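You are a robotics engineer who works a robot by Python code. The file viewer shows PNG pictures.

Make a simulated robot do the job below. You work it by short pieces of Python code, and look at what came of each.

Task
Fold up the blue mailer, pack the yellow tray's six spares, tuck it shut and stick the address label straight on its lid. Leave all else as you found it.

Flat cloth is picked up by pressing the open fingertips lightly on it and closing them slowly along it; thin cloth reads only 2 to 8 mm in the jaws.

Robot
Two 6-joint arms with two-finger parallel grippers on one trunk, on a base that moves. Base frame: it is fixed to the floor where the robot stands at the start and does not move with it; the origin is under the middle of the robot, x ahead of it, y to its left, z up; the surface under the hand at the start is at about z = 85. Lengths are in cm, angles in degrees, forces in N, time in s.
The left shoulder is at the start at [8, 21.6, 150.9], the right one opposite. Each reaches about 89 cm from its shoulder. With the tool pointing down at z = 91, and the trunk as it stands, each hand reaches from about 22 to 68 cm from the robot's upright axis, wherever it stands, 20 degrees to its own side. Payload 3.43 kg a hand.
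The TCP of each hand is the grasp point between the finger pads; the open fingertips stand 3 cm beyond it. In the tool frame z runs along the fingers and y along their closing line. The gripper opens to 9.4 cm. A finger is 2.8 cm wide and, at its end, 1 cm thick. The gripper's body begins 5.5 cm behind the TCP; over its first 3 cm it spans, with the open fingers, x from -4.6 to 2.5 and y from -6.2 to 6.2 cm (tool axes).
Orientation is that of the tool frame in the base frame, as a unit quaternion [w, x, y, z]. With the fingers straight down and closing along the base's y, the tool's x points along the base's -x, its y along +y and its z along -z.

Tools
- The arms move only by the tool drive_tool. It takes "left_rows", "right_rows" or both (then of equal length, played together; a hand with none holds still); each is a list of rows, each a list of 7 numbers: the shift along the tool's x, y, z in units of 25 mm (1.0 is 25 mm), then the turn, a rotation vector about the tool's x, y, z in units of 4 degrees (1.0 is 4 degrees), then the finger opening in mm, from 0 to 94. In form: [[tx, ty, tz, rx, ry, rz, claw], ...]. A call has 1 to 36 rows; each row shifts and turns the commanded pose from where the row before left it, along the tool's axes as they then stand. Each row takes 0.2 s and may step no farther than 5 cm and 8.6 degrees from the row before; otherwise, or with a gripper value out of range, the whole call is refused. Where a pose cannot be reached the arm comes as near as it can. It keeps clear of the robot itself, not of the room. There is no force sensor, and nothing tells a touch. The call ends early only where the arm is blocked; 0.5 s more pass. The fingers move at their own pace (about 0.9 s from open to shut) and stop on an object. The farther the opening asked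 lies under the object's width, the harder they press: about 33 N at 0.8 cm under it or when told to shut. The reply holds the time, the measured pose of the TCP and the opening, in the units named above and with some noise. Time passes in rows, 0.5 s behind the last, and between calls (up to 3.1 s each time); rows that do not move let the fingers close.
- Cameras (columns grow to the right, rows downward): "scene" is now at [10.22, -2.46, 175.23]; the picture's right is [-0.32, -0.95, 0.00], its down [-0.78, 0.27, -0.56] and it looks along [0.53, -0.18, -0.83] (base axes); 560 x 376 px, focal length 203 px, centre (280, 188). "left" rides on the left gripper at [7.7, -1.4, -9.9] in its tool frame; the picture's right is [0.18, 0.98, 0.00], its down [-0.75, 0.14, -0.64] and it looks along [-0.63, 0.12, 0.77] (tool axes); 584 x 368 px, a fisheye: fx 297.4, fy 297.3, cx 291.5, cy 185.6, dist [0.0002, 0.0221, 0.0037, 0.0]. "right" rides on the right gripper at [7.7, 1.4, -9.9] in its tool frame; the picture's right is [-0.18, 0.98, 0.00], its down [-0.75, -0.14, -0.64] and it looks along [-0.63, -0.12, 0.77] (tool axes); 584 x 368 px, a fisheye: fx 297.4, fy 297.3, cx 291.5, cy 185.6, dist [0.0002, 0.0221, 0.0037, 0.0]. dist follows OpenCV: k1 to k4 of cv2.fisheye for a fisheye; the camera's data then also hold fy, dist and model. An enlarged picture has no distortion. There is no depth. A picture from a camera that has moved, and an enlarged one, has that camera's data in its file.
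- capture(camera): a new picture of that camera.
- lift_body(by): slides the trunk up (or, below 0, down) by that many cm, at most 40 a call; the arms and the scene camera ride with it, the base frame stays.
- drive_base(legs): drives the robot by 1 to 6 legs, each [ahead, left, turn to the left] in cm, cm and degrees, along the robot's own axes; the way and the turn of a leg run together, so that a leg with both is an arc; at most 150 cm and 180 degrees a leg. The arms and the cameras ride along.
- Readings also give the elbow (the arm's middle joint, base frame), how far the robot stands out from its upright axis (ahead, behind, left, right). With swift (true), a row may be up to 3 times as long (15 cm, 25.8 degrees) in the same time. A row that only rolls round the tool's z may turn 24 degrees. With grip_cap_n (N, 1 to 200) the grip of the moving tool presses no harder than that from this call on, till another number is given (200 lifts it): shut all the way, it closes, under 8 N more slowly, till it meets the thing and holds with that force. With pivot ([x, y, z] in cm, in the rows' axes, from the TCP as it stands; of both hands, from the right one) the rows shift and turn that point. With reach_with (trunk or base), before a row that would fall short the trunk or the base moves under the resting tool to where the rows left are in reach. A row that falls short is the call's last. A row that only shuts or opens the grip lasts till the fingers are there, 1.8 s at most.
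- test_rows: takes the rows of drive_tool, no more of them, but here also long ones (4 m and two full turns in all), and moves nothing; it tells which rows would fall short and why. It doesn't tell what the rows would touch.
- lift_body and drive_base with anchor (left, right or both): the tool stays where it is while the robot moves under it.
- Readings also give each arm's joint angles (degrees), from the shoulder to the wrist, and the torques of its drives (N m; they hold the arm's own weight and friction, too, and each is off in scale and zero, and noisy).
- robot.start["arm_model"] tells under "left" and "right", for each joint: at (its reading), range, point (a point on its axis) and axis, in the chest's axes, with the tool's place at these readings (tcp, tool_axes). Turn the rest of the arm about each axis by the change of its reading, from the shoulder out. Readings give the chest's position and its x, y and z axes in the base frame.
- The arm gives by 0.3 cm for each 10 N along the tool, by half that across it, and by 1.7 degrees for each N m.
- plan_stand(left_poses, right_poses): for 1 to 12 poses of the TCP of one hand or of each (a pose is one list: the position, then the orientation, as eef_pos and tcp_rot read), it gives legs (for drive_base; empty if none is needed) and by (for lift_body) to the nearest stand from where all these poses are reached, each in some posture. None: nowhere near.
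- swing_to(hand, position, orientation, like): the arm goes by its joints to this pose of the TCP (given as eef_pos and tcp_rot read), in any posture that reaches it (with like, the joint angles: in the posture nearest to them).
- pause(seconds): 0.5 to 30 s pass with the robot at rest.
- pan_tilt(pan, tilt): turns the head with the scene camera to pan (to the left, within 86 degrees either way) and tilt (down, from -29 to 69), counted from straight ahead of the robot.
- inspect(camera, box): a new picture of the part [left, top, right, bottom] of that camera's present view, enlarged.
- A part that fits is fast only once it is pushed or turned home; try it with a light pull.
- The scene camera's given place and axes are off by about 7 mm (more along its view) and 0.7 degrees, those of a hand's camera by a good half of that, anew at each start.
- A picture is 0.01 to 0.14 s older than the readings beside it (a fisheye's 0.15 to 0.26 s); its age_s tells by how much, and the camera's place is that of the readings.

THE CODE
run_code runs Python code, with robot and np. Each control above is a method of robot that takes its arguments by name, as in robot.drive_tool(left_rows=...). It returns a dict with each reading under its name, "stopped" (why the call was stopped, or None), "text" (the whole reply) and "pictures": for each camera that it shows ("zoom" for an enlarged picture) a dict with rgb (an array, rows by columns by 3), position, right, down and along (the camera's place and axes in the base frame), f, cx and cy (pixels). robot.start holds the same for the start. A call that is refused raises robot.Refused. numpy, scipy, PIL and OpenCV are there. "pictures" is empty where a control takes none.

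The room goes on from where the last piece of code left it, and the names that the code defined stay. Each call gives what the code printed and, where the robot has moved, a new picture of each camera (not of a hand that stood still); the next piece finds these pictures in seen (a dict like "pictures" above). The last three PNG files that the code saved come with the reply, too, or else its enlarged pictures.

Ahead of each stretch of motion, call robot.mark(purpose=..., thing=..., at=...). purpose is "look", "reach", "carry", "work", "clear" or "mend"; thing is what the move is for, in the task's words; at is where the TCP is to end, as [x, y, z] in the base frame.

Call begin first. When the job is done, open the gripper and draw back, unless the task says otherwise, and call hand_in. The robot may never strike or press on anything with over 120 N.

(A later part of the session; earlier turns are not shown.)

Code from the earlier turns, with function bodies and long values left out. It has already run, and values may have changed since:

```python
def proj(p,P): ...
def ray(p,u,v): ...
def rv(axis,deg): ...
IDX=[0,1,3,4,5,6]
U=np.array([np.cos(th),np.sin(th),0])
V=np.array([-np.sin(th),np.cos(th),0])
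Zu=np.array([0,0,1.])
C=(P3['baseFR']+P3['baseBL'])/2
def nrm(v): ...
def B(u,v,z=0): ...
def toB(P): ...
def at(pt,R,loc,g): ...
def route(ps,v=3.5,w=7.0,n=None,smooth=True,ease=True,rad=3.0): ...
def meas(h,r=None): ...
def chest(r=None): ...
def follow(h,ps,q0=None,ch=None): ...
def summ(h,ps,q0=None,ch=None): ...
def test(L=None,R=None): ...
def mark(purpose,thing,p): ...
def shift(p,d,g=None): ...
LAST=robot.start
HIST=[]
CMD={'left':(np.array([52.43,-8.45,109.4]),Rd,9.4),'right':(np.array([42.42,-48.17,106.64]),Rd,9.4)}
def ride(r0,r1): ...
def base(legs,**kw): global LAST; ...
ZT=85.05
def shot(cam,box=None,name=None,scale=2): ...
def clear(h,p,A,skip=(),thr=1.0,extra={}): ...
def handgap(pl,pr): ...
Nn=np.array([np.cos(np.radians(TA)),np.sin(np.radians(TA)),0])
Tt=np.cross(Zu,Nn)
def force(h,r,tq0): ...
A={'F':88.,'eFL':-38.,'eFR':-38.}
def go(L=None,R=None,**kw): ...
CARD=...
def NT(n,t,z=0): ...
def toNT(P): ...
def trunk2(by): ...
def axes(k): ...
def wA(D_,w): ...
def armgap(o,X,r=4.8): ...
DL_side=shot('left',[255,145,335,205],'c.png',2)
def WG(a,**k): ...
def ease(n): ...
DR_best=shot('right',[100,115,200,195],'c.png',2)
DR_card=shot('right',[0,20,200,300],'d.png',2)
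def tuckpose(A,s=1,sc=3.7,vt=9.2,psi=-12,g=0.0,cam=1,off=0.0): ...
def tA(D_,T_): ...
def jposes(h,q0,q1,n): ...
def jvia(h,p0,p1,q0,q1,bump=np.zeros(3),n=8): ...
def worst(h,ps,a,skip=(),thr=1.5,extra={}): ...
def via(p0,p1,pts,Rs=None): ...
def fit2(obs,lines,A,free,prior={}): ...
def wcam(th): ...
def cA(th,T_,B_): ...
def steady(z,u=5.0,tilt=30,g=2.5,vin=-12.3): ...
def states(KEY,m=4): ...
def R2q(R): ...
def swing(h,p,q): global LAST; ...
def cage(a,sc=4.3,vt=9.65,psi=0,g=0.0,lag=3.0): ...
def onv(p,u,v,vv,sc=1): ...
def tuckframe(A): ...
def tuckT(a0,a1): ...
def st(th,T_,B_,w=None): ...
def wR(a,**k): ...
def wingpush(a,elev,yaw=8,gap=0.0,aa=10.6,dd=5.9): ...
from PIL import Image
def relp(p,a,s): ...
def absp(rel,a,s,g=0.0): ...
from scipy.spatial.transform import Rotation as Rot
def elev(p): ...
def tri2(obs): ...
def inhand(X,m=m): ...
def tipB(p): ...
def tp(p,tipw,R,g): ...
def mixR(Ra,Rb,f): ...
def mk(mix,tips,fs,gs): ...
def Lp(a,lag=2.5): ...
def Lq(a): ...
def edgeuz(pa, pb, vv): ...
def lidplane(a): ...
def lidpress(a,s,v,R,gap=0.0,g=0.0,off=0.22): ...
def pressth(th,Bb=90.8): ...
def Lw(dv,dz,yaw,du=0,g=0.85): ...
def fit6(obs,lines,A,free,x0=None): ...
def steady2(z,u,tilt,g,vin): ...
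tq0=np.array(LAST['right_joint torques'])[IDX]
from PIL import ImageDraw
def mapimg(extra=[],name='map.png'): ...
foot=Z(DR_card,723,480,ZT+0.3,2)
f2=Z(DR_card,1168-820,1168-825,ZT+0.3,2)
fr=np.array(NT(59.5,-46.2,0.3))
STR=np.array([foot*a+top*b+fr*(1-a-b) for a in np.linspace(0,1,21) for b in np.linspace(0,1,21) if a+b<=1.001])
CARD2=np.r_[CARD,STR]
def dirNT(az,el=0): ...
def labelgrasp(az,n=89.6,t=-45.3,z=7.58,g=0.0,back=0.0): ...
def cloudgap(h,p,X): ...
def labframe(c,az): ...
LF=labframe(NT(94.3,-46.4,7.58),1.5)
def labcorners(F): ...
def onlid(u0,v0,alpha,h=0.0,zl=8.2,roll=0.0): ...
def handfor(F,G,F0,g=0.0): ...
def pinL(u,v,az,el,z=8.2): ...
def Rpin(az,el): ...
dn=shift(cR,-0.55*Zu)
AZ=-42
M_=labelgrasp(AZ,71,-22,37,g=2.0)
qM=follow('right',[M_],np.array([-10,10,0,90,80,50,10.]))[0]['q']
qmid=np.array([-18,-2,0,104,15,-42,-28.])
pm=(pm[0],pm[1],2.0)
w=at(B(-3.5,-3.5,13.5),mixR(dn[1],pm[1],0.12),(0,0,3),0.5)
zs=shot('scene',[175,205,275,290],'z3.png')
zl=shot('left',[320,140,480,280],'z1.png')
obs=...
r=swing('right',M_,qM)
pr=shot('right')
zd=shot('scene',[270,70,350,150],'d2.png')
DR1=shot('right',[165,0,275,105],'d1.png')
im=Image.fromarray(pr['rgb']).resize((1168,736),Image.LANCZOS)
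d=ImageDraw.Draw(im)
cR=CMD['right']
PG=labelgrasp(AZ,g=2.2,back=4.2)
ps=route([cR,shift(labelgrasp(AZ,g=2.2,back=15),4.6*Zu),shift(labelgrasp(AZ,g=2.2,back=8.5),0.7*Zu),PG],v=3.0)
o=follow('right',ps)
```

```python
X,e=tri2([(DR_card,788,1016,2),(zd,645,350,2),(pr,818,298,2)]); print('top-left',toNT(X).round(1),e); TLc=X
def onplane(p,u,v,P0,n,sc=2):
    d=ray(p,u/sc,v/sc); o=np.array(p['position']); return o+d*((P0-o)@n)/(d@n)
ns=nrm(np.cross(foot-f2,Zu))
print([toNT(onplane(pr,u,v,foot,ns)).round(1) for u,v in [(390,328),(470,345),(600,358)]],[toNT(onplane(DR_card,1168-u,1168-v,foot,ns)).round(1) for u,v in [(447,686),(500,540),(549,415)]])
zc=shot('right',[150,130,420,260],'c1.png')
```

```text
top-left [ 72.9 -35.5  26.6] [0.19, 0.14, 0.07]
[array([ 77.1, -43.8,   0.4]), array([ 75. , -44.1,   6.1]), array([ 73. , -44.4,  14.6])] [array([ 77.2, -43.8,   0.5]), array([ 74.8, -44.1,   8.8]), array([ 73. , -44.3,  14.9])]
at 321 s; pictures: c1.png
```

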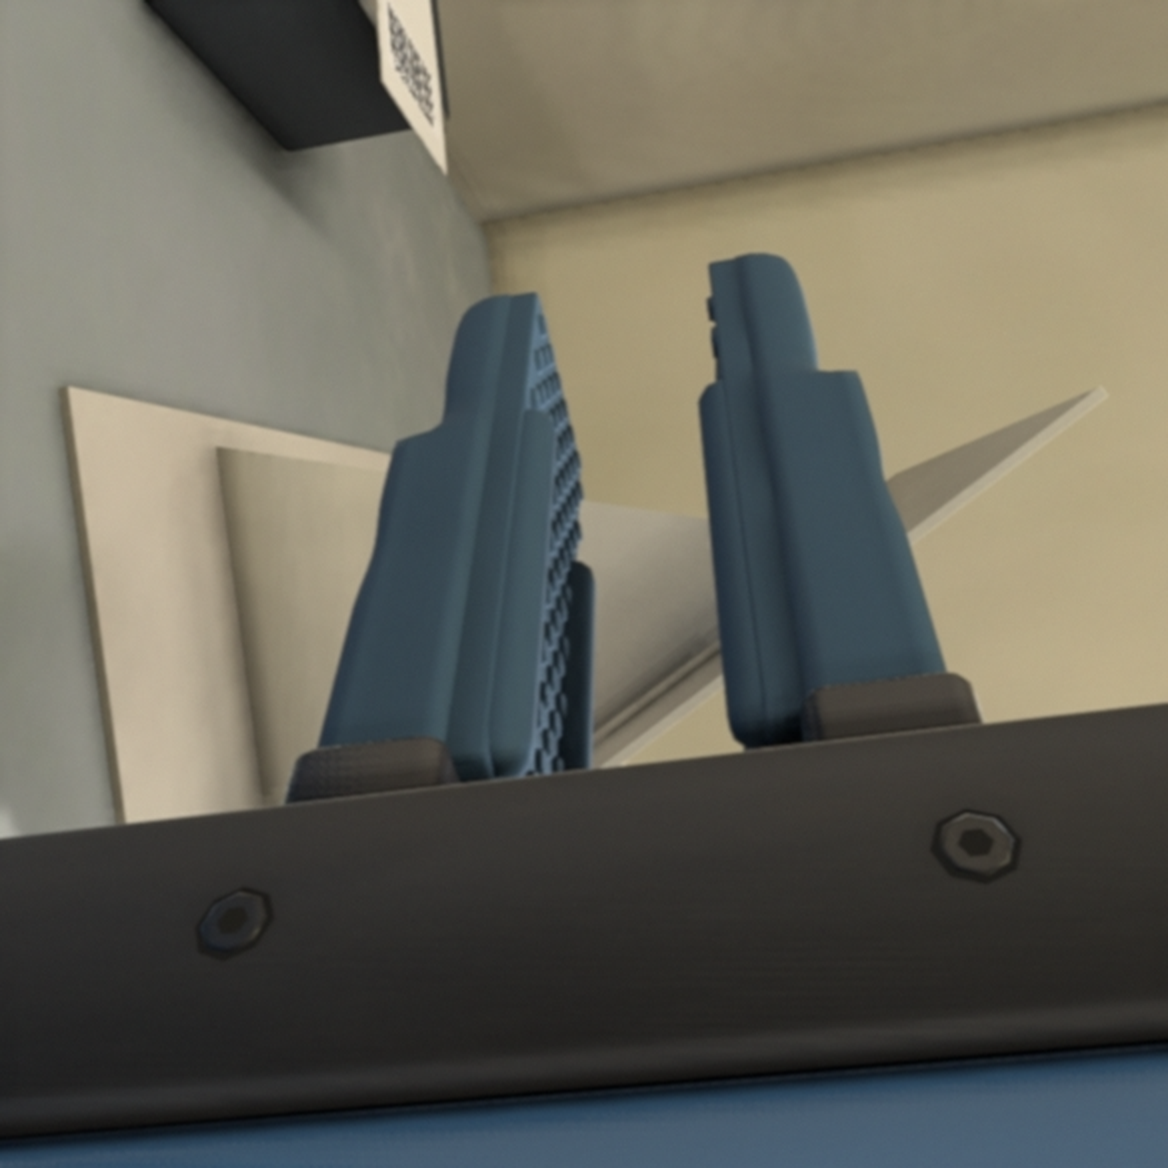

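```python
bl=np.array(NT(58.2,-38.2,0)); er=nrm(np.array(NT(63.8,-79.8,0))-bl)
PLT=np.array([bl+(TLc-bl)*a+er*b for a in np.linspace(0,1,40) for b in np.arange(0,42,1.0)])
top=np.array(NT(70.9,-44.6,22.5))
STR=np.array([foot*a+top*b+fr*(1-a-b) for a in np.linspace(0,1,31) for b in np.linspace(0,1,31) if a+b<=1.001])
CARD2=np.r_[PLT,STR,CARD[CARD[:,2]<ZT+0.6]]; EX={'card':CARD2}
o=follow('right',ps+[labelgrasp(AZ,g=2.2)])
print([cloudgap('right',p,CARD2) for p in ps+[labelgrasp(AZ,g=2.2)]],round(armgap(o,CARD2),1))
mark('reach','address label',PG[0])
r=go(R=ps)
DR2=shot('right',[200,20,380,200],'d1.png'); pr=shot('right'); zd2=shot('scene',[280,85,340,150],'d2.png')
```

```text
[('f+', 12.3), ('f+', 10.7), ('f+', 9.1), ('f+u', 8.3), ('dark', 6.7), ('dark', 4.9), ('dark', 4.7), ('rail', 4.4), ('rail', 3.1), ('rail', 2.6), ('rail', 2.4), ('body', 2.8)] 4.0
right B [ 33.44 -49.17   7.65] dev [-0.01 -0.12  0.07] rot 0.3 open 2.2 tq [ 0.24 17.57  8.52 -0.73  0.32  0.02]
at 324 s; pictures: scene, right, d1.png, d2.png
```

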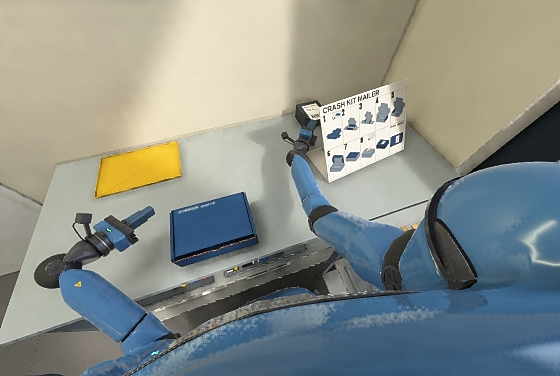

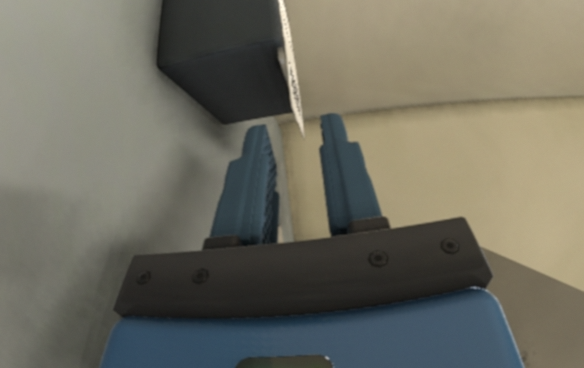

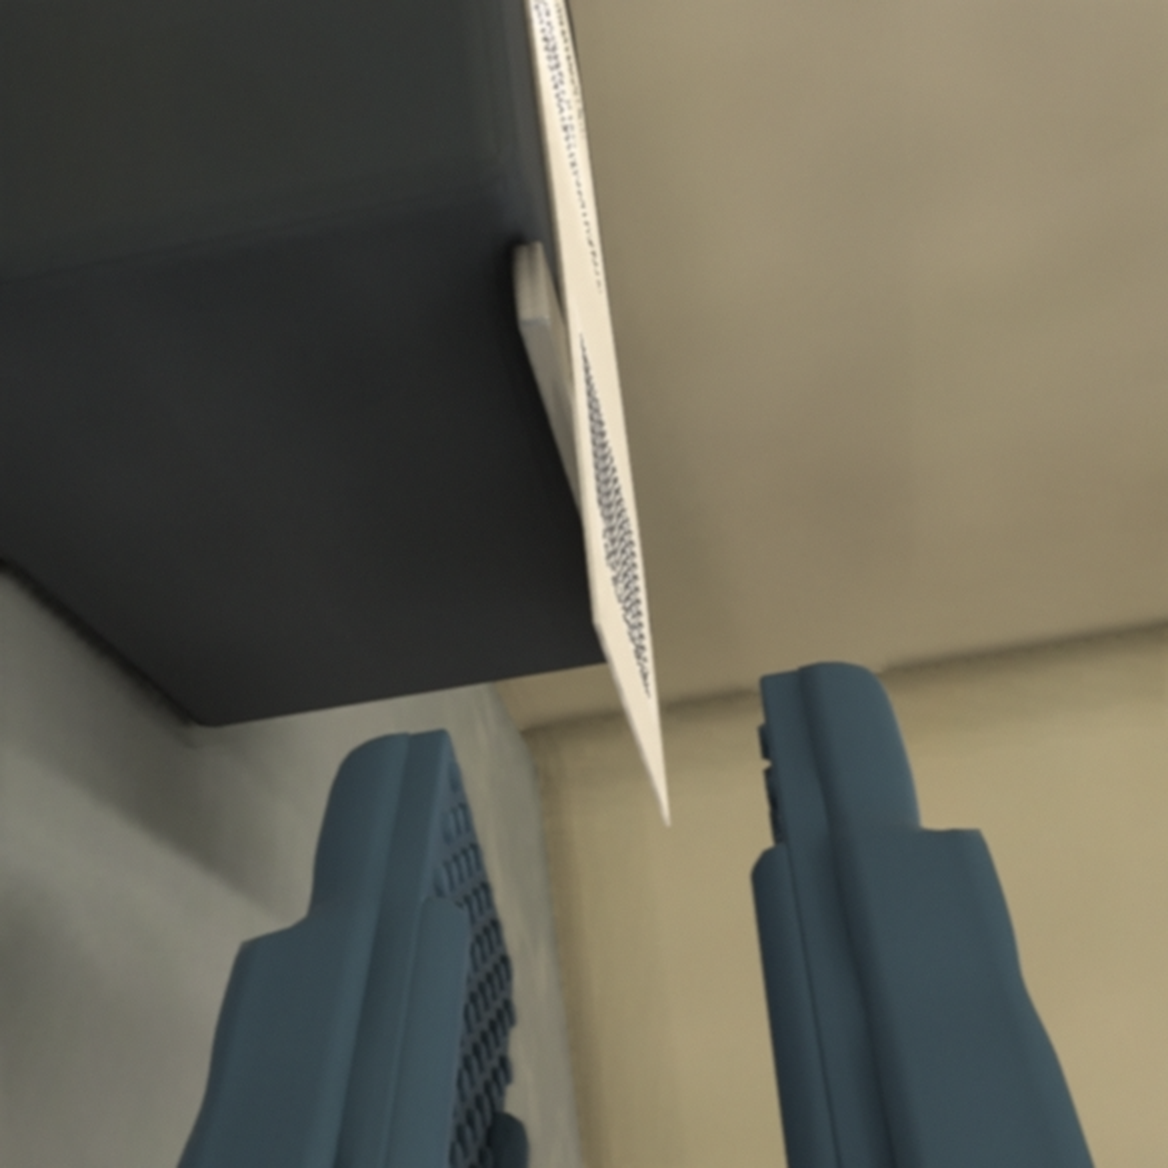

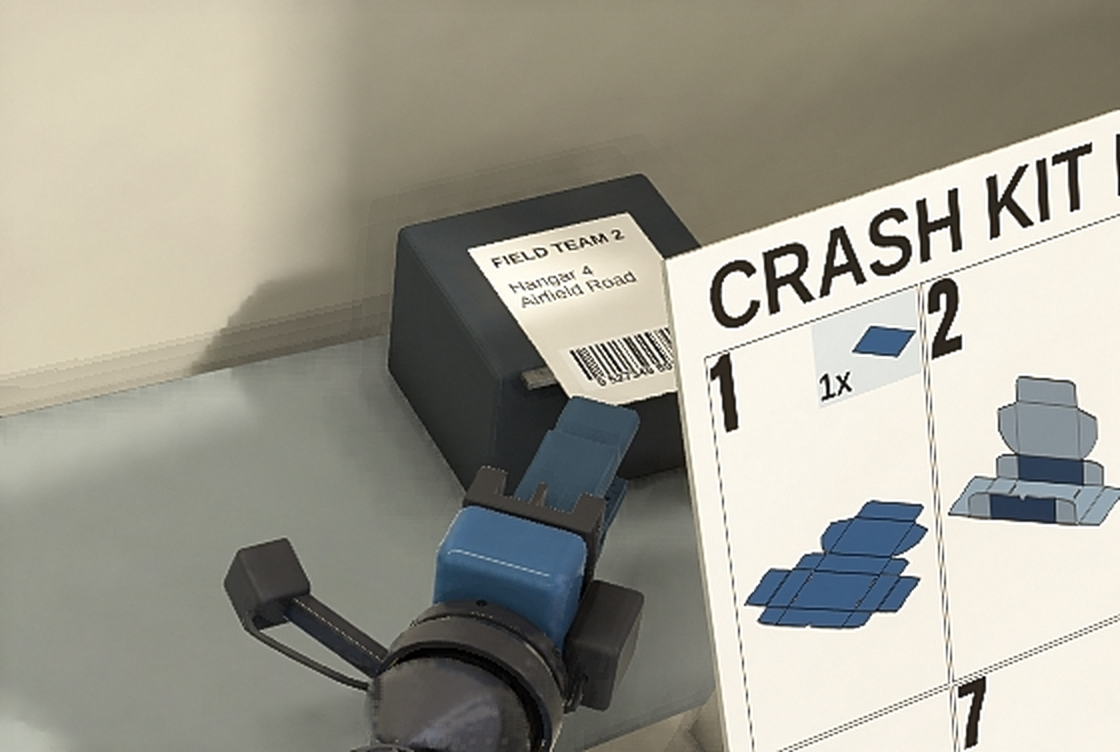

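```python
m=meas('right')
O={'NL':[(DR1,800,897,2),(DR2,596,622,2),(DR_best,520,699,2)],'NR':[(DR1,931,1087,2),(DR2,668,826,2),(DR_best,176,767,2)],
   'FL':[(DR1,743,278,2),(DR_best,888,801,2),(zd2,469,249,2),(DL_side,763,748,2)],'FR':[(DR1,876,556,2),(DR_best,603,852,2),(zd2,626,213,2),(DL_side,601,791,2)],
   'barT':[(DR1,762,722,2),(DR2,548,318,2),(DR_best,668,716,2)],'barB':[(DR1,750,727,2),(DR2,522,322,2),(DR_best,665,704,2)]}
LC={}
for k,o in O.items():
    X,e=tri2(o); LC[k]=X; print(k,toNT(X).round(2),e,'in hand',inhand(X,m))
for k,o in O.items():
    X,e=tri2(o[:2]); print(k,toNT(X).round(2),e)
print('tip now',toNT(m[0]+3*m[1][:,2]).round(2),'cmd',toNT(CMD['right'][0]+3*CMD['right'][1][:,2]).round(2))
# finger tips as the same camera sees them
o=np.array(DR2['position'])
for uv in [(762,676),(446,730)]:
    d=ray(DR2,uv[0]/2,uv[1]/2); t=(1.4-(m[1].T@(o-m[0]))[0])/(m[1].T@d)[0]; print(uv,inhand(o+t*d,m))
```

```text
NL [ 88.76 -42.91   7.49] [0.03, 0.12, 0.12] in hand [ 1.31 -0.15  4.9 ]
NR [ 89.01 -50.72   7.52] [0.07, 0.08, 0.1] in hand [-4.33 -0.12 10.32]
FL [ 99.88 -42.39   7.65] [0.1, 0.25, 0.15, 0.09] in hand [ 9.14  0.07 12.81]
FR [ 99.96 -49.8    7.74] [0.13, 0.28, 0.16, 0.12] in hand [ 3.69  0.15 17.83]
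barT [ 91.11 -41.58   7.53] [0.03, 0.09, 0.09] in hand [ 3.87 -0.1   5.76]
barB [ 91.16 -41.67   7.27] [0.01, 0.1, 0.1] in hand [ 3.83 -0.35  5.85]
NL [ 88.58 -42.5    7.61] [0.04, 0.04]
NR [ 88.87 -50.29   7.62] [0.01, 0.01]
FL [100.9  -43.34   7.32] [0.04, 0.04]
FR [101.05 -50.99   7.37] [0.04, 0.04]
barT [ 90.78 -41.05   7.66] [0.01, 0.01]
barB [ 90.87 -41.21   7.41] [0.03, 0.03]
tip now [ 86.47 -42.61   7.64] cmd [ 86.48 -42.49   7.58]
(762, 676) [1.4  1.45 3.12]
(446, 730) [ 1.4  -1.36  3.09]
at 324 s; pictures: none, as the robot has not moved
```

```python
G=labelgrasp(AZ,89.75,-45.3,7.53,g=0.0)
ps=route([CMD['right'],(G[0],G[1],1.5)],v=1.6)+[G]
print([cloudgap('right',p,CARD2) for p in ps])
mark('reach','address label',G[0])
r=go(R=ps,grip_cap_n=25)
DR3=shot('right',[200,0,380,190],'d1.png'); pr=shot('right'); zd3=shot('scene',[285,90,335,140],'d2.png')
```

```text
[('rail', 2.4), ('rail', 2.4), ('body', 2.7), ('body', 2.7), ('body', 2.7), ('body', 2.7)]
right B [ 36.74 -51.85   7.65] dev [-0.01 -0.04  0.12] rot 0.2 open 0.04 tq [-0.18 19.81  8.43 -0.78  0.62  0.1 ]
at 326 s; pictures: scene, right, d1.png, d2.png
```

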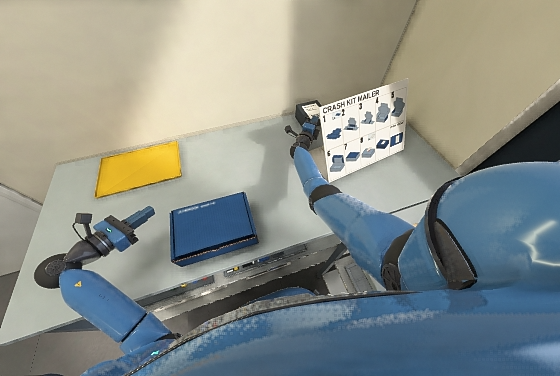

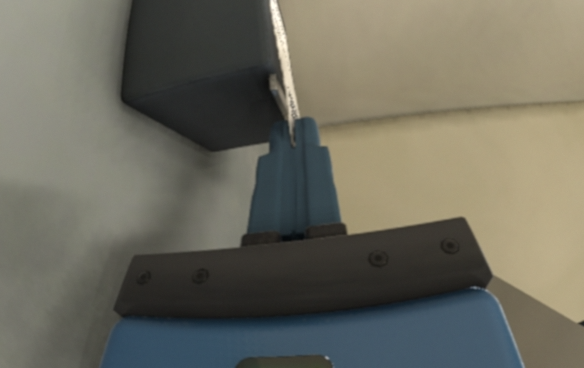

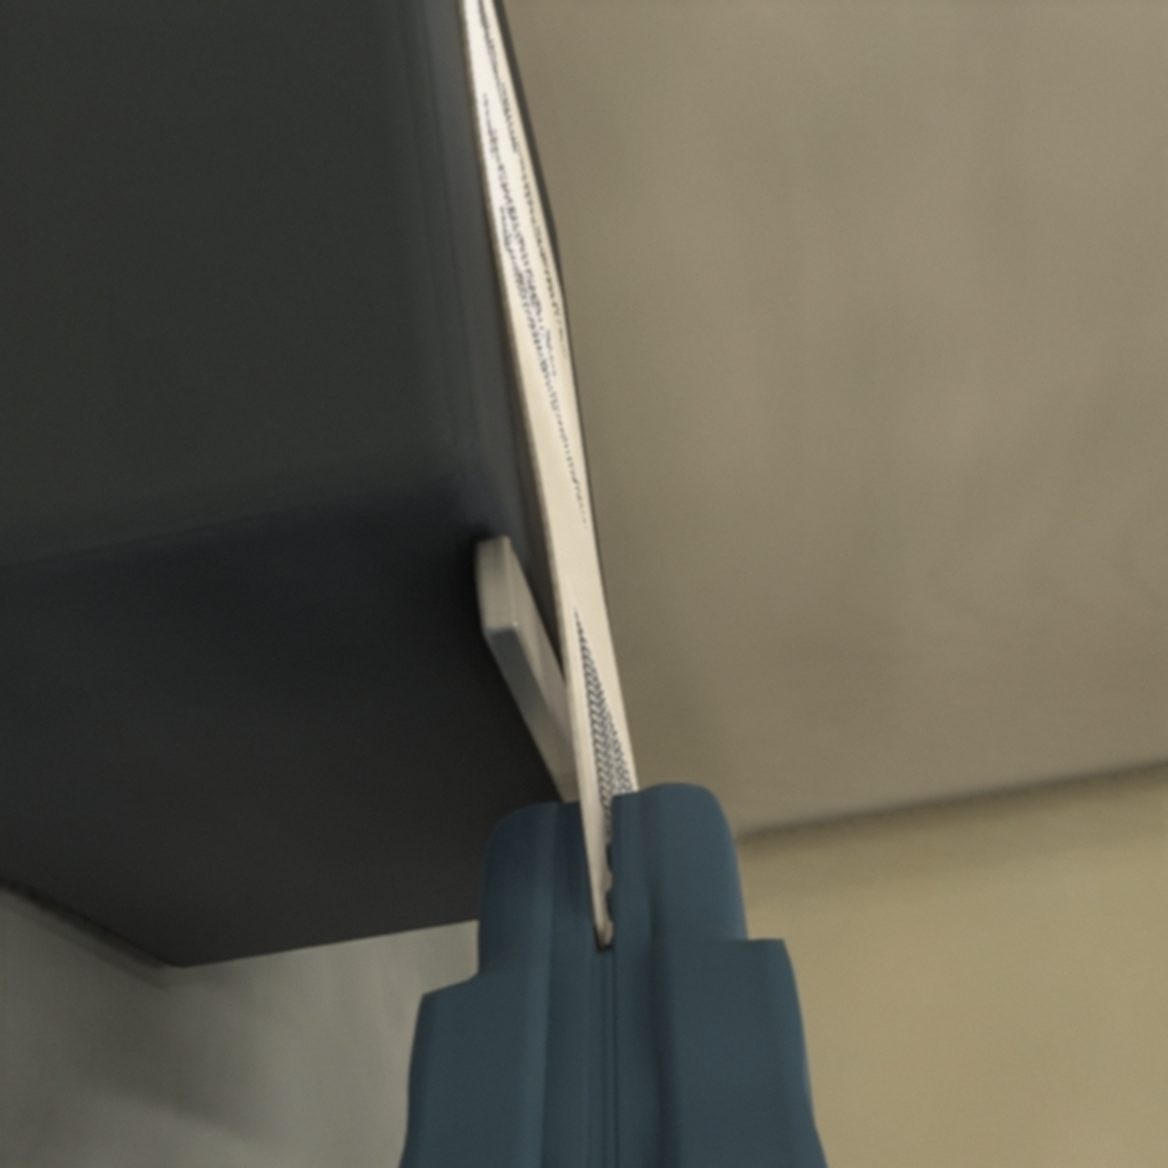

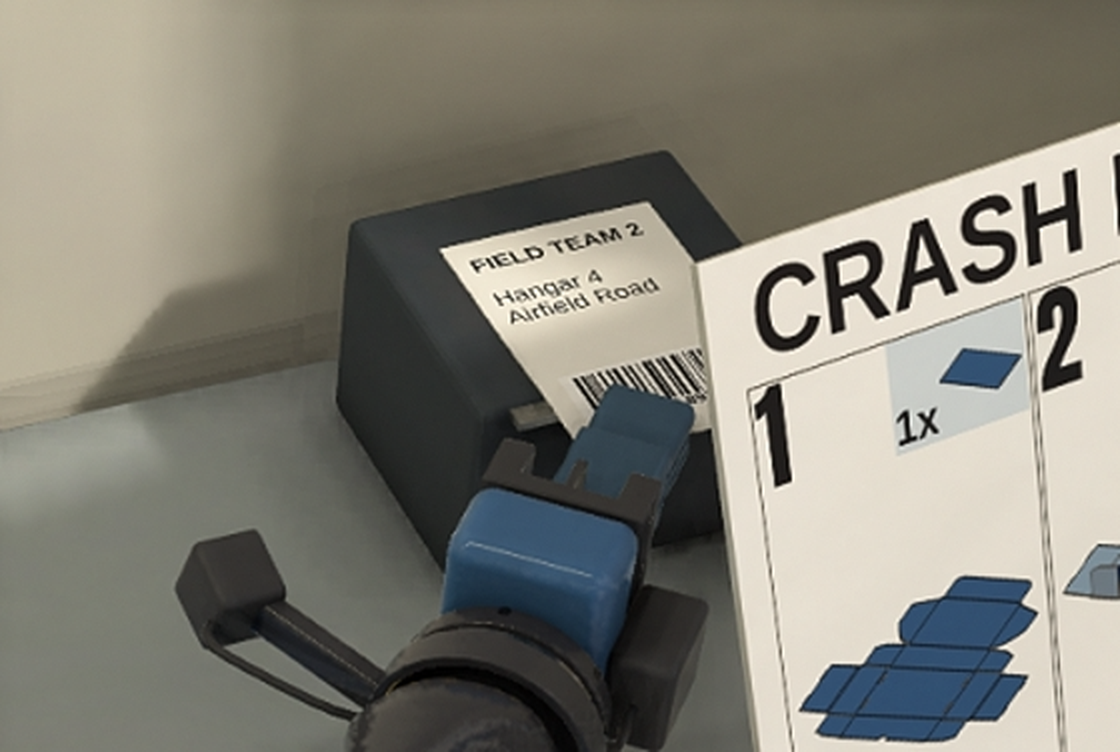

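```python
tq0=np.array(LAST['right_joint torques'])[IDX]; GM=meas('right'); GC=CMD['right']
mark('carry','address label',GC[0]+1.5*Zu)
r=go(R=[shift(GC,z*Zu) for z in (0.3,0.7,1.15,1.5)])
print(force('right',r,tq0))
DR4=shot('right',[200,0,380,190],'d1.png'); zd4=shot('scene',[285,90,335,140],'d2.png')
```

```text
right B [ 36.58 -51.93   9.1 ] dev [-0.17 -0.11  0.07] rot 0.3 open 0.04 tq [ 0.16 19.05  8.47 -0.71  0.4   0.05]
[ 1.62 -0.7  -0.81]
at 328 s; pictures: scene, right, d1.png, d2.png
```

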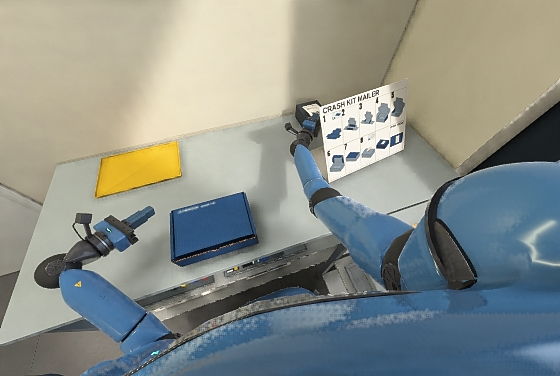

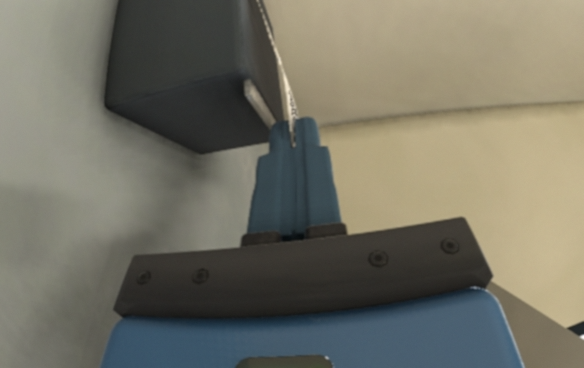

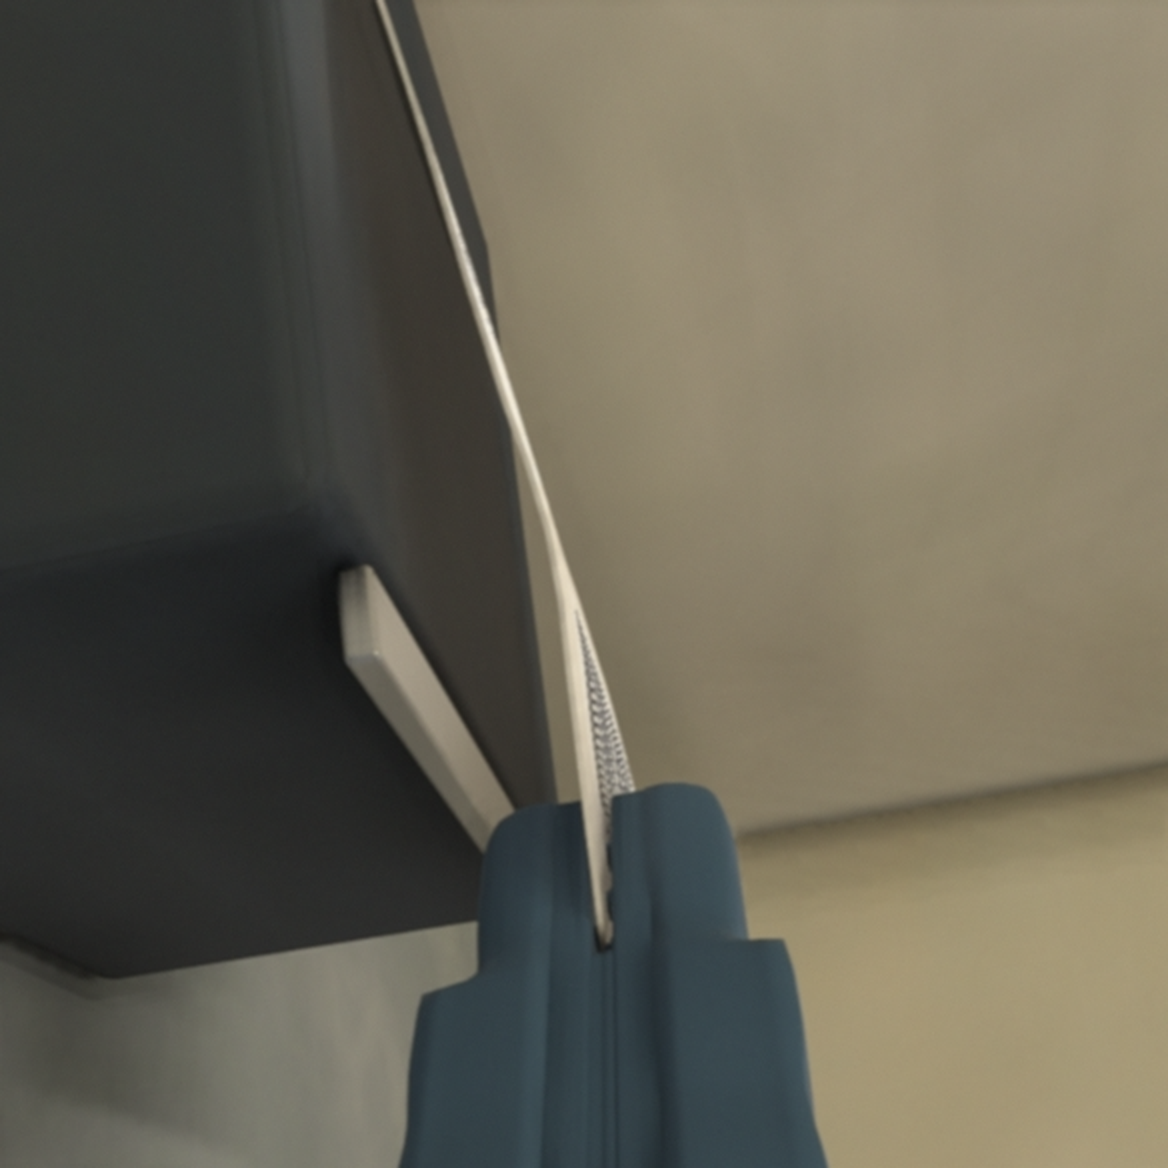

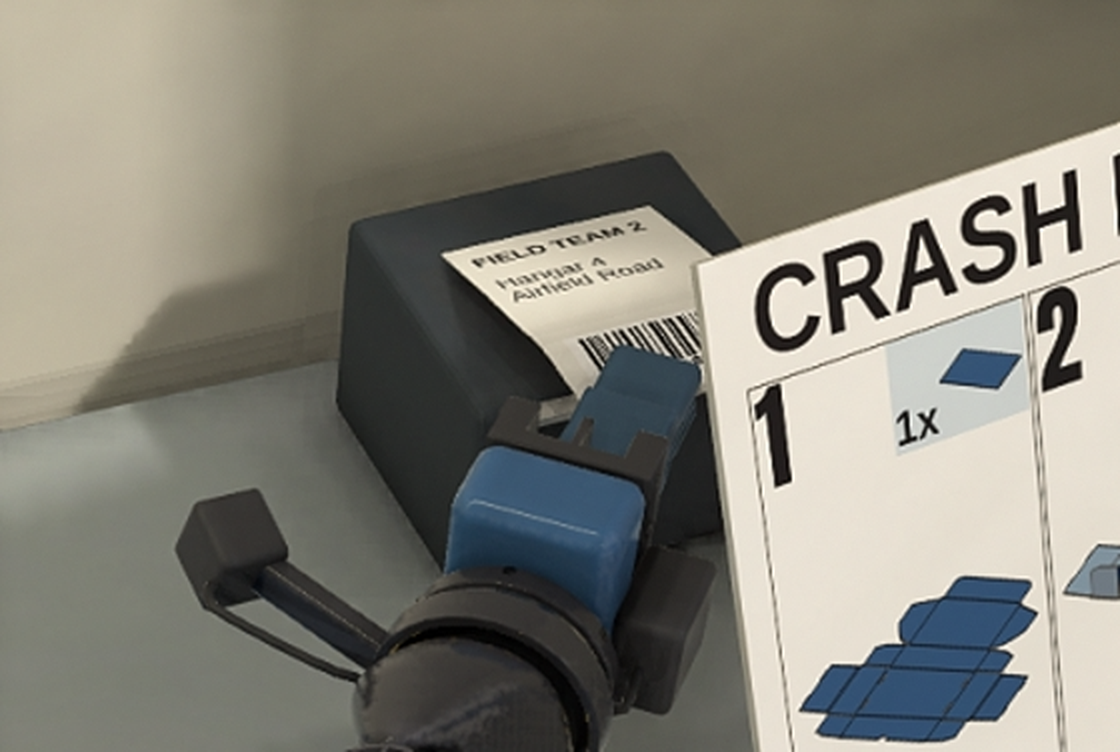

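```python
c=CMD['right']
wp=[c,labelgrasp(AZ,89.4,-44.5,12.3),labelgrasp(AZ,88,-38,14.5),labelgrasp(AZ,84,-27,16.5),labelgrasp(AZ,77,-19,18)]
ps=route(wp,v=2.5); o=follow('right',ps)
print(len(ps),[cloudgap('right',p,CARD2)[1] for p in ps],round(armgap(o,CARD2),1),worst('right',ps,A,thr=5)); summ('right',ps)
mark('carry','address label',wp[-1][0])
r=go(R=ps[:4])
DR5=shot('right',[160,0,380,190],'d1.png'); zd5=shot('scene',[280,80,335,135],'d2.png'); psrest=ps[4:]
```

```text
15 [4.1, 5.0, 6.1, 6.5, 7.1, 8.0, 8.9, 9.7, 10.9, 12.2, 13.8, 15.3, 15.9, 16.7, 17.1] 3.9 {'table/rail': (4.76, 0), 'B/wrist': (4.78, 11), 'oR/wrist': (4.73, 11), 'D/wrist': (4.87, 11), 'wR/wrist': (4.8, 11), 'sR/wrist': (4.81, 11), 'iR/wrist': (4.75, 11)}
right 15 rows err 0.00 margin 46@0 dq 8 elbowz 96 wristz 95 minJ6 34 q@ [ 8. 36. 48. 80. 34. 12.] qend [-23.  18.  91.  99.  67. -21.]
right B [ 35.32 -46.58  13.75] dev [ 0.01 -0.05 -0.03] rot 0.2 open 0.04 tq [ 0.64 18.46  8.84 -0.89 -0.1   0.09]
at 329 s; pictures: scene, right, d1.png, d2.png
```

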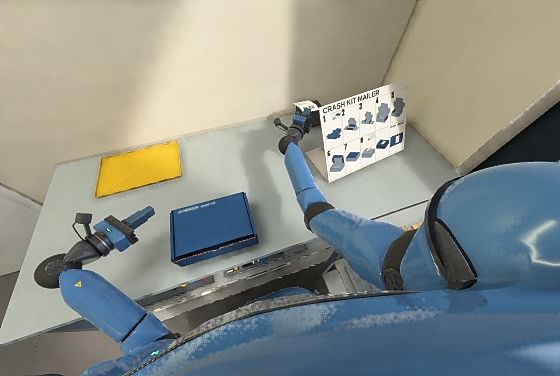

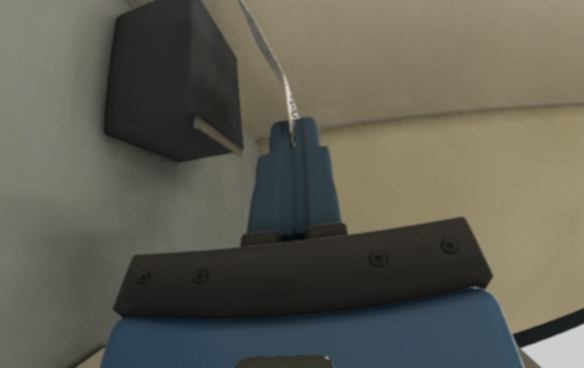

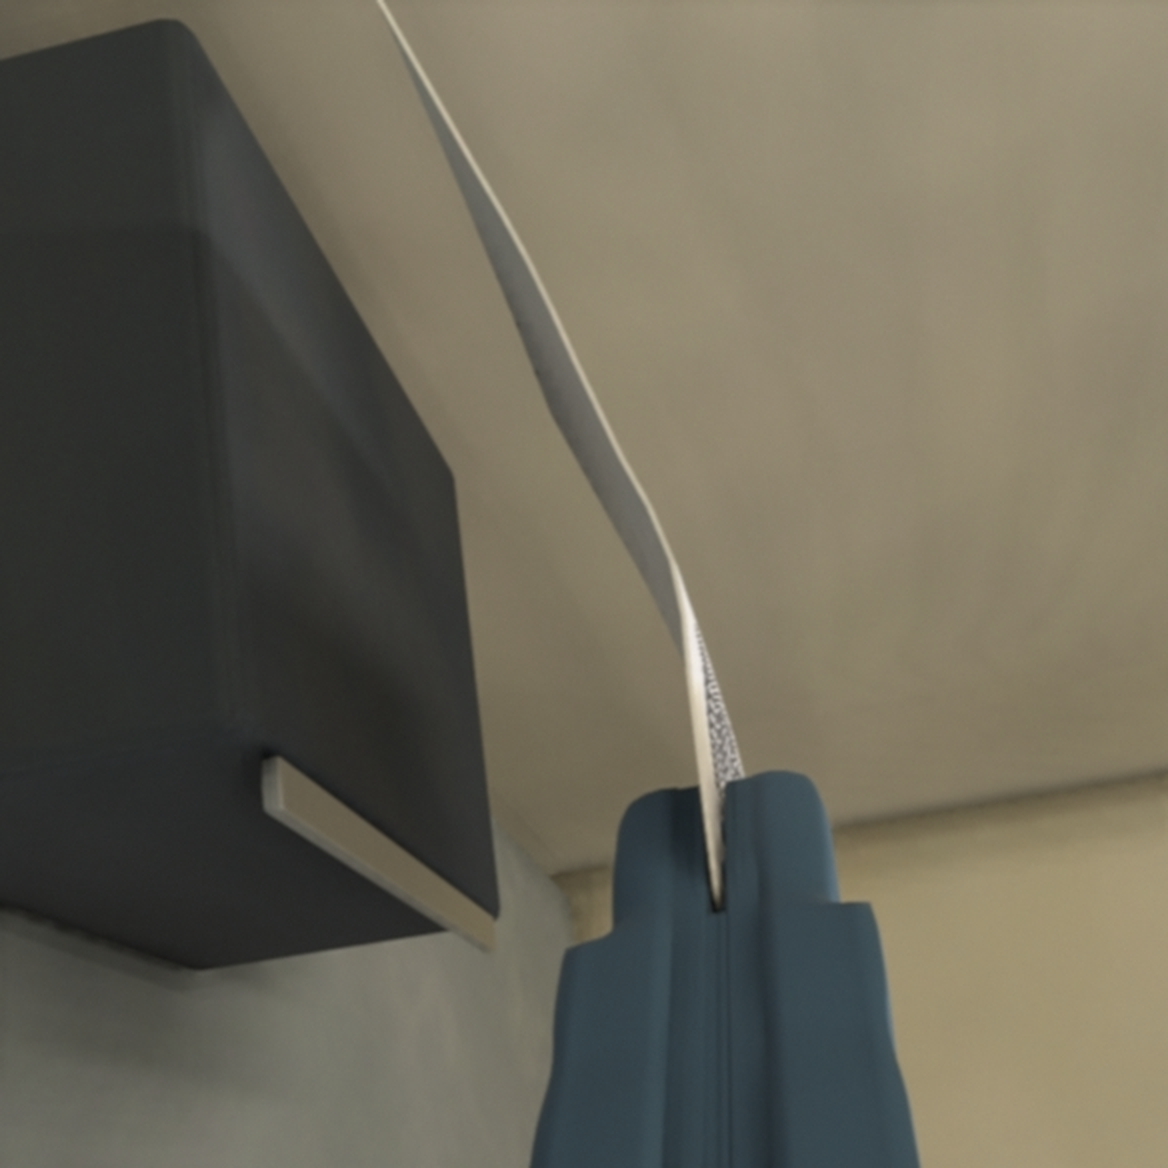

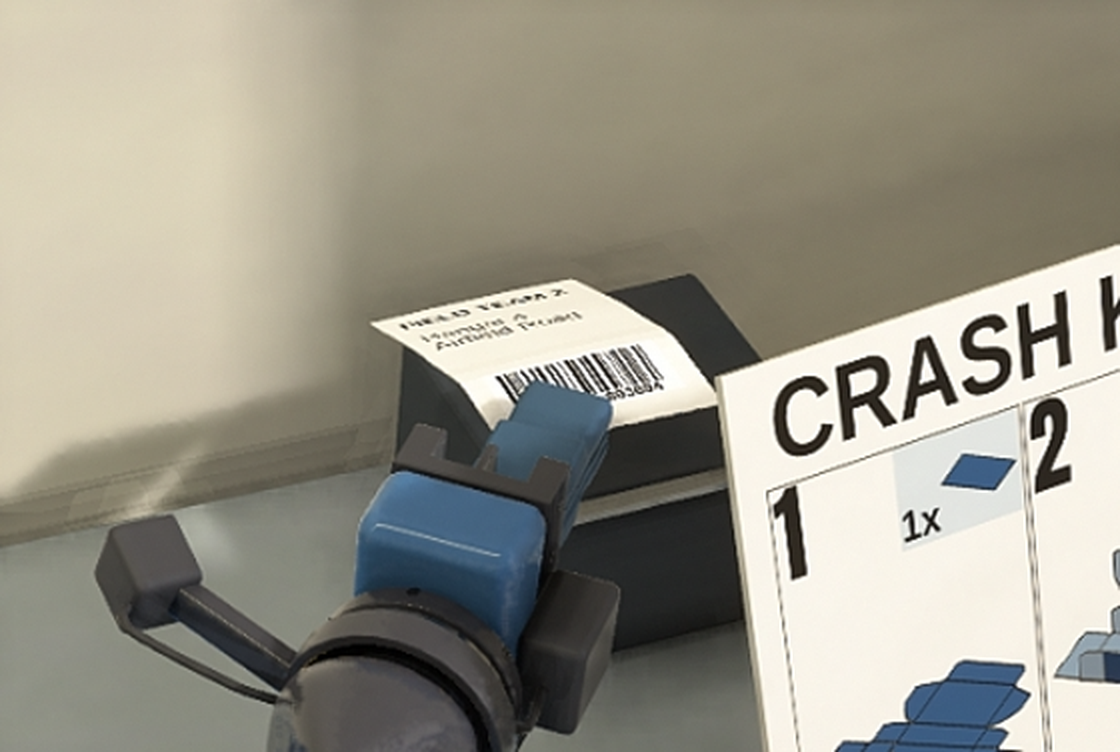

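```python
LL,LW=11.3,7.65
LF=labframe(NT(94.42,-46.45,7.55),1.9)
GH=(GC[0],GC[1],0.0)
def placeR(u0,alpha,h,v0=0.0,yaw=0.0):
    # near edge of the label at u0, pinched strip pitched by alpha, near edge h above the lid
    R=rv(Zu,yaw)@rv(V,alpha)@np.c_[U,V,Zu]; near=B(u0,v0,ZL+h); return handfor((near+R[:,0]*LL/2,R),GH,LF)
ZL=7.85
Acl=dict(A)
for al,h in [(6,1.5),(10,1.5),(10,1.7)]:
    P_=placeR(-5.3,al,h); print(al,h,tipB(P_),clear('right',P_,Acl,thr=2.0))
DN,DT=-6,36
dB=DN*Nn+DT*Tt
HOV=placeR(-5.3,8,7.5); HOV0=shift(HOV,-dB)
c=CMD['right']
ps=route([c,labelgrasp(AZ,85,-29,16),(labelgrasp(AZ,71,-21,17)[0],mixR(c[1],HOV0[1],0.5),0.0),HOV0],v=3.2); o=follow('right',ps)
print(len(ps),min(cloudgap('right',p,CARD2)[1] for p in ps),round(armgap(o,CARD2),1),worst('right',ps,A,thr=5)); summ('right',ps); test(R=ps)
def labpts(p):
    Rr=p[1]@GH[1].T; X=np.r_[labcorners(LF),labcorners(LF)[2:]-3*Zu]; return p[0]+(X-GH[0])@Rr.T
print('label-card',round(min(np.linalg.norm(CARD2[:,None]-labpts(p)[None],axis=2).min() for p in ps),1))
cp1,cr1=chest(); q=np.array(LAST['left_joint angles'])
for f in (0,0.25,0.5,0.75,1):
    o=follow('left',[CMD['left']],q,(cp1+dB*f,cr1)); q=o[0]['q']; Rp_=shift(HOV0,dB*f)
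    print(f,q.round(),toNT(o[0]['elbow']).round(),round(handgap(CMD['left'],Rp_),1),clear('right',Rp_,A,thr=4))
```

```text
6 1.5 [-4.3  1.3  9.2] ['F/rail 0.09', 'D/f-u 0.46', 'T/f-u 0.58', 'oL/cam 1.77', 'sL/cam 1.80']
10 1.5 [-4.3  1.3  9.2] ['F/rail 0.24', 'D/f-u 0.49', 'T/f-u 0.68', 'oL/cam 1.91', 'sL/cam 1.95']
10 1.7 [-4.3  1.3  9.4] ['F/rail 0.27', 'D/f-u 0.68', 'T/f-u 0.88']
16 6.7 8.9 {'B/wrist': (4.58, 6), 'D/wrist': (4.67, 6), 'eBR/wrist': (4.92, 5), 'wR/wrist': (4.6, 6), 'oR/wrist': (4.55, 6), 'sR/wrist': (4.65, 6), 'iR/wrist': (4.57, 6)}
right 16 rows err 0.00 margin 16@15 dq 6 elbowz 93 wristz 99 minJ6 41 q@ [-33. -18. 131. 100.  81. -29.] qend [-33. -18. 131. 100.  81. -29.]
every row is in reach
label-card 6.3
0 [  36.    1.    0.  117. -109.   93.  -62.] [21. 24.  8.] 32.3 []
0.25 [  21.   -3.    0.  122. -116.   81.  -56.] [17. 31.  8.] 24.7 ['oR/body 3.89', 'sR/wrist 3.95', 'iR/wrist 3.88']
0.5 [   4.   -4.    0.  122. -126.   68.  -48.] [15. 40.  8.] 16.2 ['F/rail 3.31', 'D/rail 3.28', 'T/rail 3.33', 'eFR/rail 3.57', 'wR/rail 3.80', 'oR/rail 3.30', 'sR/rail 3.27', 'iR/rail 3.21']
0.75 [ -12.   -1.    0.  119. -139.   58.  -38.] [16. 48.  8.] 9.0 ['F/rail 3.10', 'D/rail 3.34', 'T/rail 3.27']
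1 [ -25.    6.    0.  111. -151.   50.  -27.] [18. 54.  9.] 3.8 ['F/rail 3.02', 'D/rail 3.93', 'T/rail 3.91']
at 329 s; pictures: scene
```

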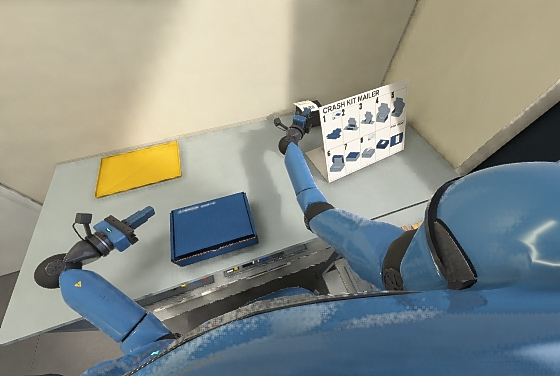

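```python
for al,h in [(16,2.0),(20,2.2),(24,2.4)]:
    P_=placeR(-5.2,al,h); print(al,h,tipB(P_),clear('right',P_,Acl,thr=2.0))
DN,DT=-6,34
dB=DN*Nn+DT*Tt
HOV=placeR(-3.6,20,9.0); HOV0=shift(HOV,-dB-2.5*Tt)
ps=route([c,labelgrasp(AZ,85,-29,16),(labelgrasp(AZ,71,-21,17)[0],mixR(c[1],HOV0[1],0.5),0.0),HOV0],v=3.2); o=follow('right',ps)
print(len(ps),min(cloudgap('right',p,CARD2)[1] for p in ps),round(armgap(o,CARD2),1),worst('right',ps,A,thr=5)); summ('right',ps); test(R=ps)
print('label-card',round(min(np.linalg.norm(CARD2[:,None]-labpts(p)[None],axis=2).min() for p in ps),1))
qR=o[-1]['q']; q=np.array(LAST['left_joint angles'])
for f in (0,0.5,0.75,1):
    o=follow('left',[CMD['left']],q,(cp1+dB*f,cr1)); q=o[0]['q']; Rp_=shift(HOV0,dB*f)
    print(f,q.round(),toNT(o[0]['elbow']).round(),round(handgap(CMD['left'],Rp_),1),clear('right',Rp_,A,thr=4))
chF=(cp1+dB,cr1); P_=placeR(-5.2,20,2.2)
oR=follow('right',route([shift(HOV0,dB),HOV,P_]),qR,chF); print('R',oR[-1]['q'].round(),toNT(oR[-1]['elbow']).round(),toNT(oR[-1]['wrist']).round())
def pin(u,v,az,el,h=0.0,g=0.0): return at(B(u,v,ZL+h),Rpin(az,el),(-1.4,0,3),g)
def seg_dist(a0,a1,b0,b1):
    t=np.linspace(0,1,12)[:,None]; return np.linalg.norm((a0+(a1-a0)*t)[:,None]-(b0+(b1-b0)*t)[None],axis=2).min()
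for az,el in [(-80,35),(-90,35),(-80,45),(-90,45),(-70,35)]:
    p=pin(4.2,0,az,el); oL=follow('left',route([CMD['left'],shift(p,6*Zu),p]),q,chF)
    print(az,el,oL[-1]['q'].round(),'m %.0f'%min(x['m'] for x in oL),'hands',round(handgap(p,P_),1),'fore-Rwrist',round(seg_dist(oL[-1]['elbow'],oL[-1]['wrist'],oR[-1]['wrist'],P_[0])-9.5,1),clear('left',p,Acl,skip=('D',),thr=3))
```

```text
16 2.0 [-4.2  1.3  9.5] ['F/rail 0.53', 'D/f- 0.90', 'T/f-u 1.34']
20 2.2 [-4.2  1.3  9.7] ['F/rail 0.82', 'D/f- 0.97', 'T/f-u 1.60']
24 2.4 [-4.3  1.3  9.8] ['F/rail 1.15', 'D/f- 1.06', 'T/f-u 1.84']
16 6.7 8.9 {}
right 16 rows err 0.00 margin 12@15 dq 6 elbowz 93 wristz 99 minJ6 41 q@ [-29. -12. 135. 110.  86. -50.] qend [-29. -12. 135. 110.  86. -50.]
every row is in reach
label-card 5.5
0 [  36.    1.    0.  117. -109.   93.  -62.] [21. 24.  8.] 32.5 []
0.5 [   5.   -4.    0.  122. -125.   69.  -49.] [15. 39.  8.] 17.3 []
0.75 [ -10.   -1.    0.  119. -137.   59.  -40.] [16. 47.  8.] 9.7 []
1 [ -23.    5.    0.  113. -149.   51.  -29.] [17. 53.  9.] 4.3 []
R [-35. -16.   0. 125. 106.  87. -35.] [6. 9. 9.] [32. 27. 15.]
-80 35 [ -35.   26.    0.   87. -142.   72.  -44.] m 16 hands 2.4 fore-Rwrist 2.8 []
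-90 35 [ -33.   30.    0.   80. -135.   78.  -54.] m 17 hands 3.9 fore-Rwrist 4.1 []
-80 45 [ -37.   31.    0.   84. -151.   81.  -39.] m 13 hands 3.3 fore-Rwrist 1.9 []
-90 45 [ -35.   34.    0.   79. -144.   84.  -49.] m 16 hands 4.6 fore-Rwrist 3.0 []
-70 35 [ -38.   23.    0.   92. -152.   67.  -32.] m 11 hands 1.3 fore-Rwrist 1.2 []
at 329 s; pictures: scene
```

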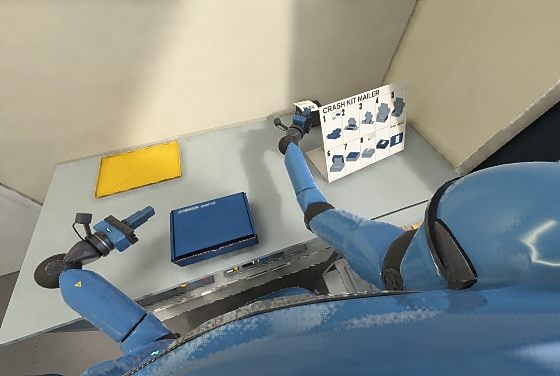

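```python
mark('carry','address label',HOV[0])
r=go(R=ps)
z6=shot('scene',[255,150,345,240],'d2.png')
r=base([[DN,DT,0]],anchor='left')
print(r['text'][:200])
```

```text
right B [  1.8  -33.2   17.22] dev [-0.02 -0.17 -0.  ] rot 0.3 open 0.04 tq [-0.2   4.66  7.53 -1.11 -0.54  0.13]
None [9.87, 32.1, -10.5] [9.78, 32.44, 129.55]
left B [ 6.48 17.9  13.35] dev [ 0.12 -0.29 -0.08] rot 0.8 open 0.01 tq [-2.08 11.89  8.69  0.65 -0.92  0.23]
right B [-4.44  0.45 17.18] dev [-6.26 33.48 -0.04] rot 0.2 open 0.04 tq [ 0.18  4.4   7.7  -1.02 -0.58  0.06]
time: 339.5
left_eef_pos: [62.2, 15.45, 98.4]
left_tcp_rot: [0.294, 0.707, -0.394, 0.509]
left_opening: 0.01
left_joint angles: [-22.1, 4.5, 0.0, 112.3, -147.4, 51.5, -29.5]
left_joint torques: [-2.08
at 340 s; pictures: scene, right, left, d2.png
```

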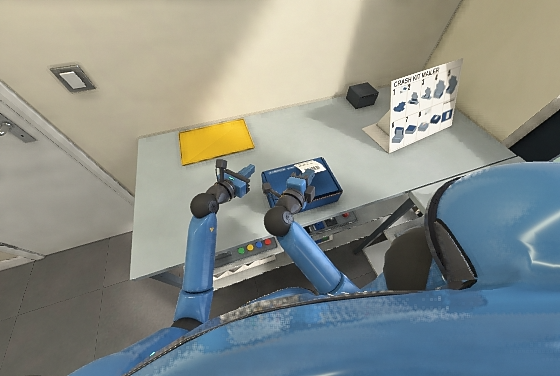

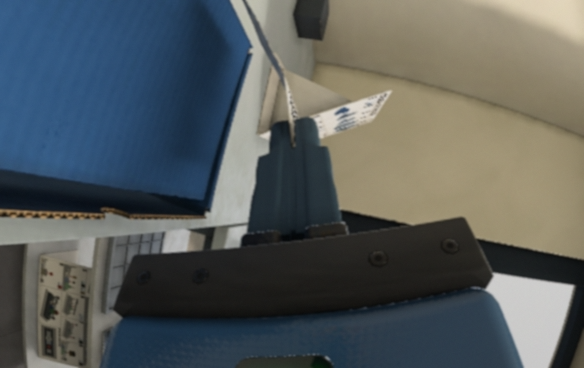

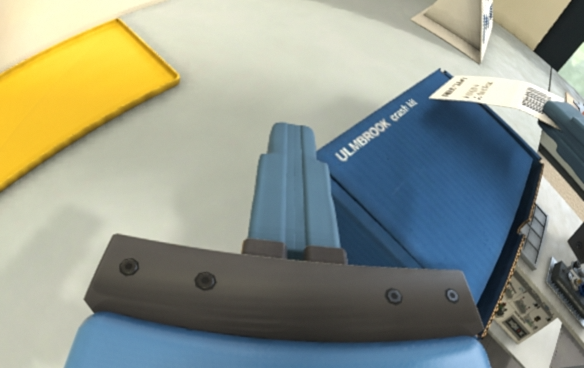

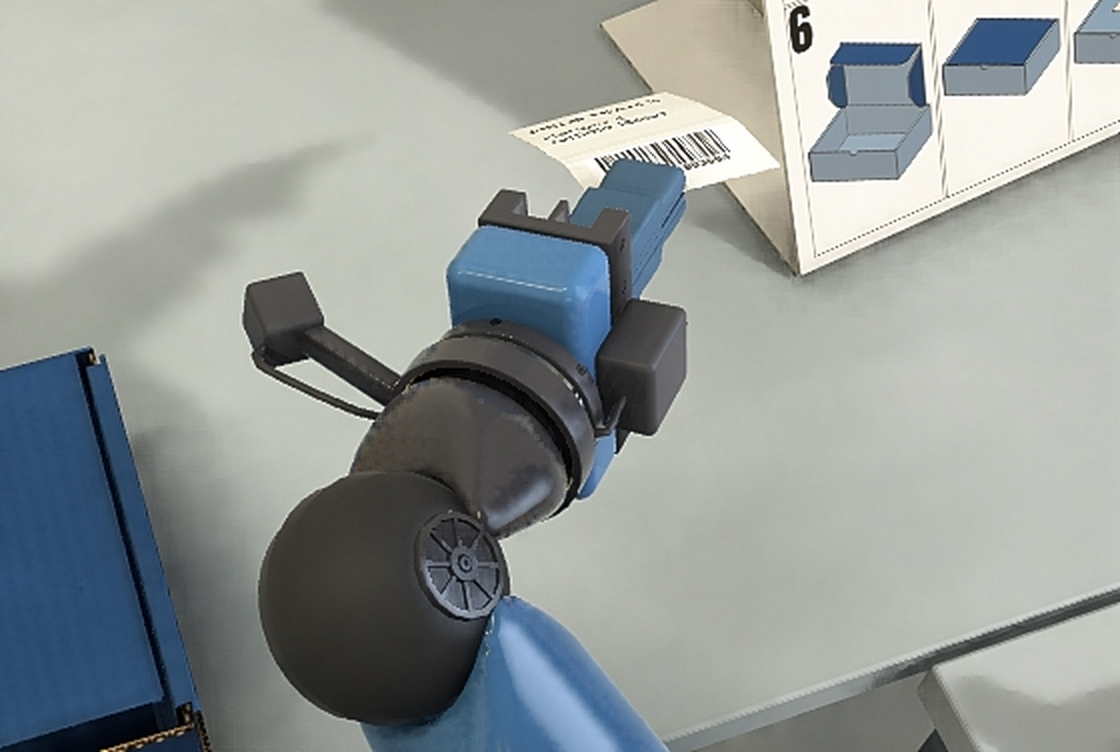

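```python
Lk=CMD['left']; ride(HIST[-2],HIST[-1]); 
mL=meas('left'); CMD['left']=(mL[0]+0.15*Zu,Lk[1],0.0)
print(toB(CMD['right'][0]).round(2),toB(meas('right')[0]).round(2),np.degrees(Rot.from_matrix(meas('right')[1]@CMD['right'][1].T).as_rotvec()).round(2),np.degrees(Rot.from_matrix(mL[1]@Lk[1].T).as_rotvec()).round(2))
zs=shot('scene',[255,145,350,220],'z3.png'); zl=shot('left',[400,40,584,200],'z1.png'); pl=shot('left'); pr=shot('right')
zr=shot('right',[170,0,370,160],'z2.png')
```

```text
[-4.47  0.58 17.33] [-4.44  0.45 17.18] [-0.08  0.13  0.01] [-0.41  0.73 -0.07]
at 340 s; pictures: z3.png, z1.png, z2.png
```

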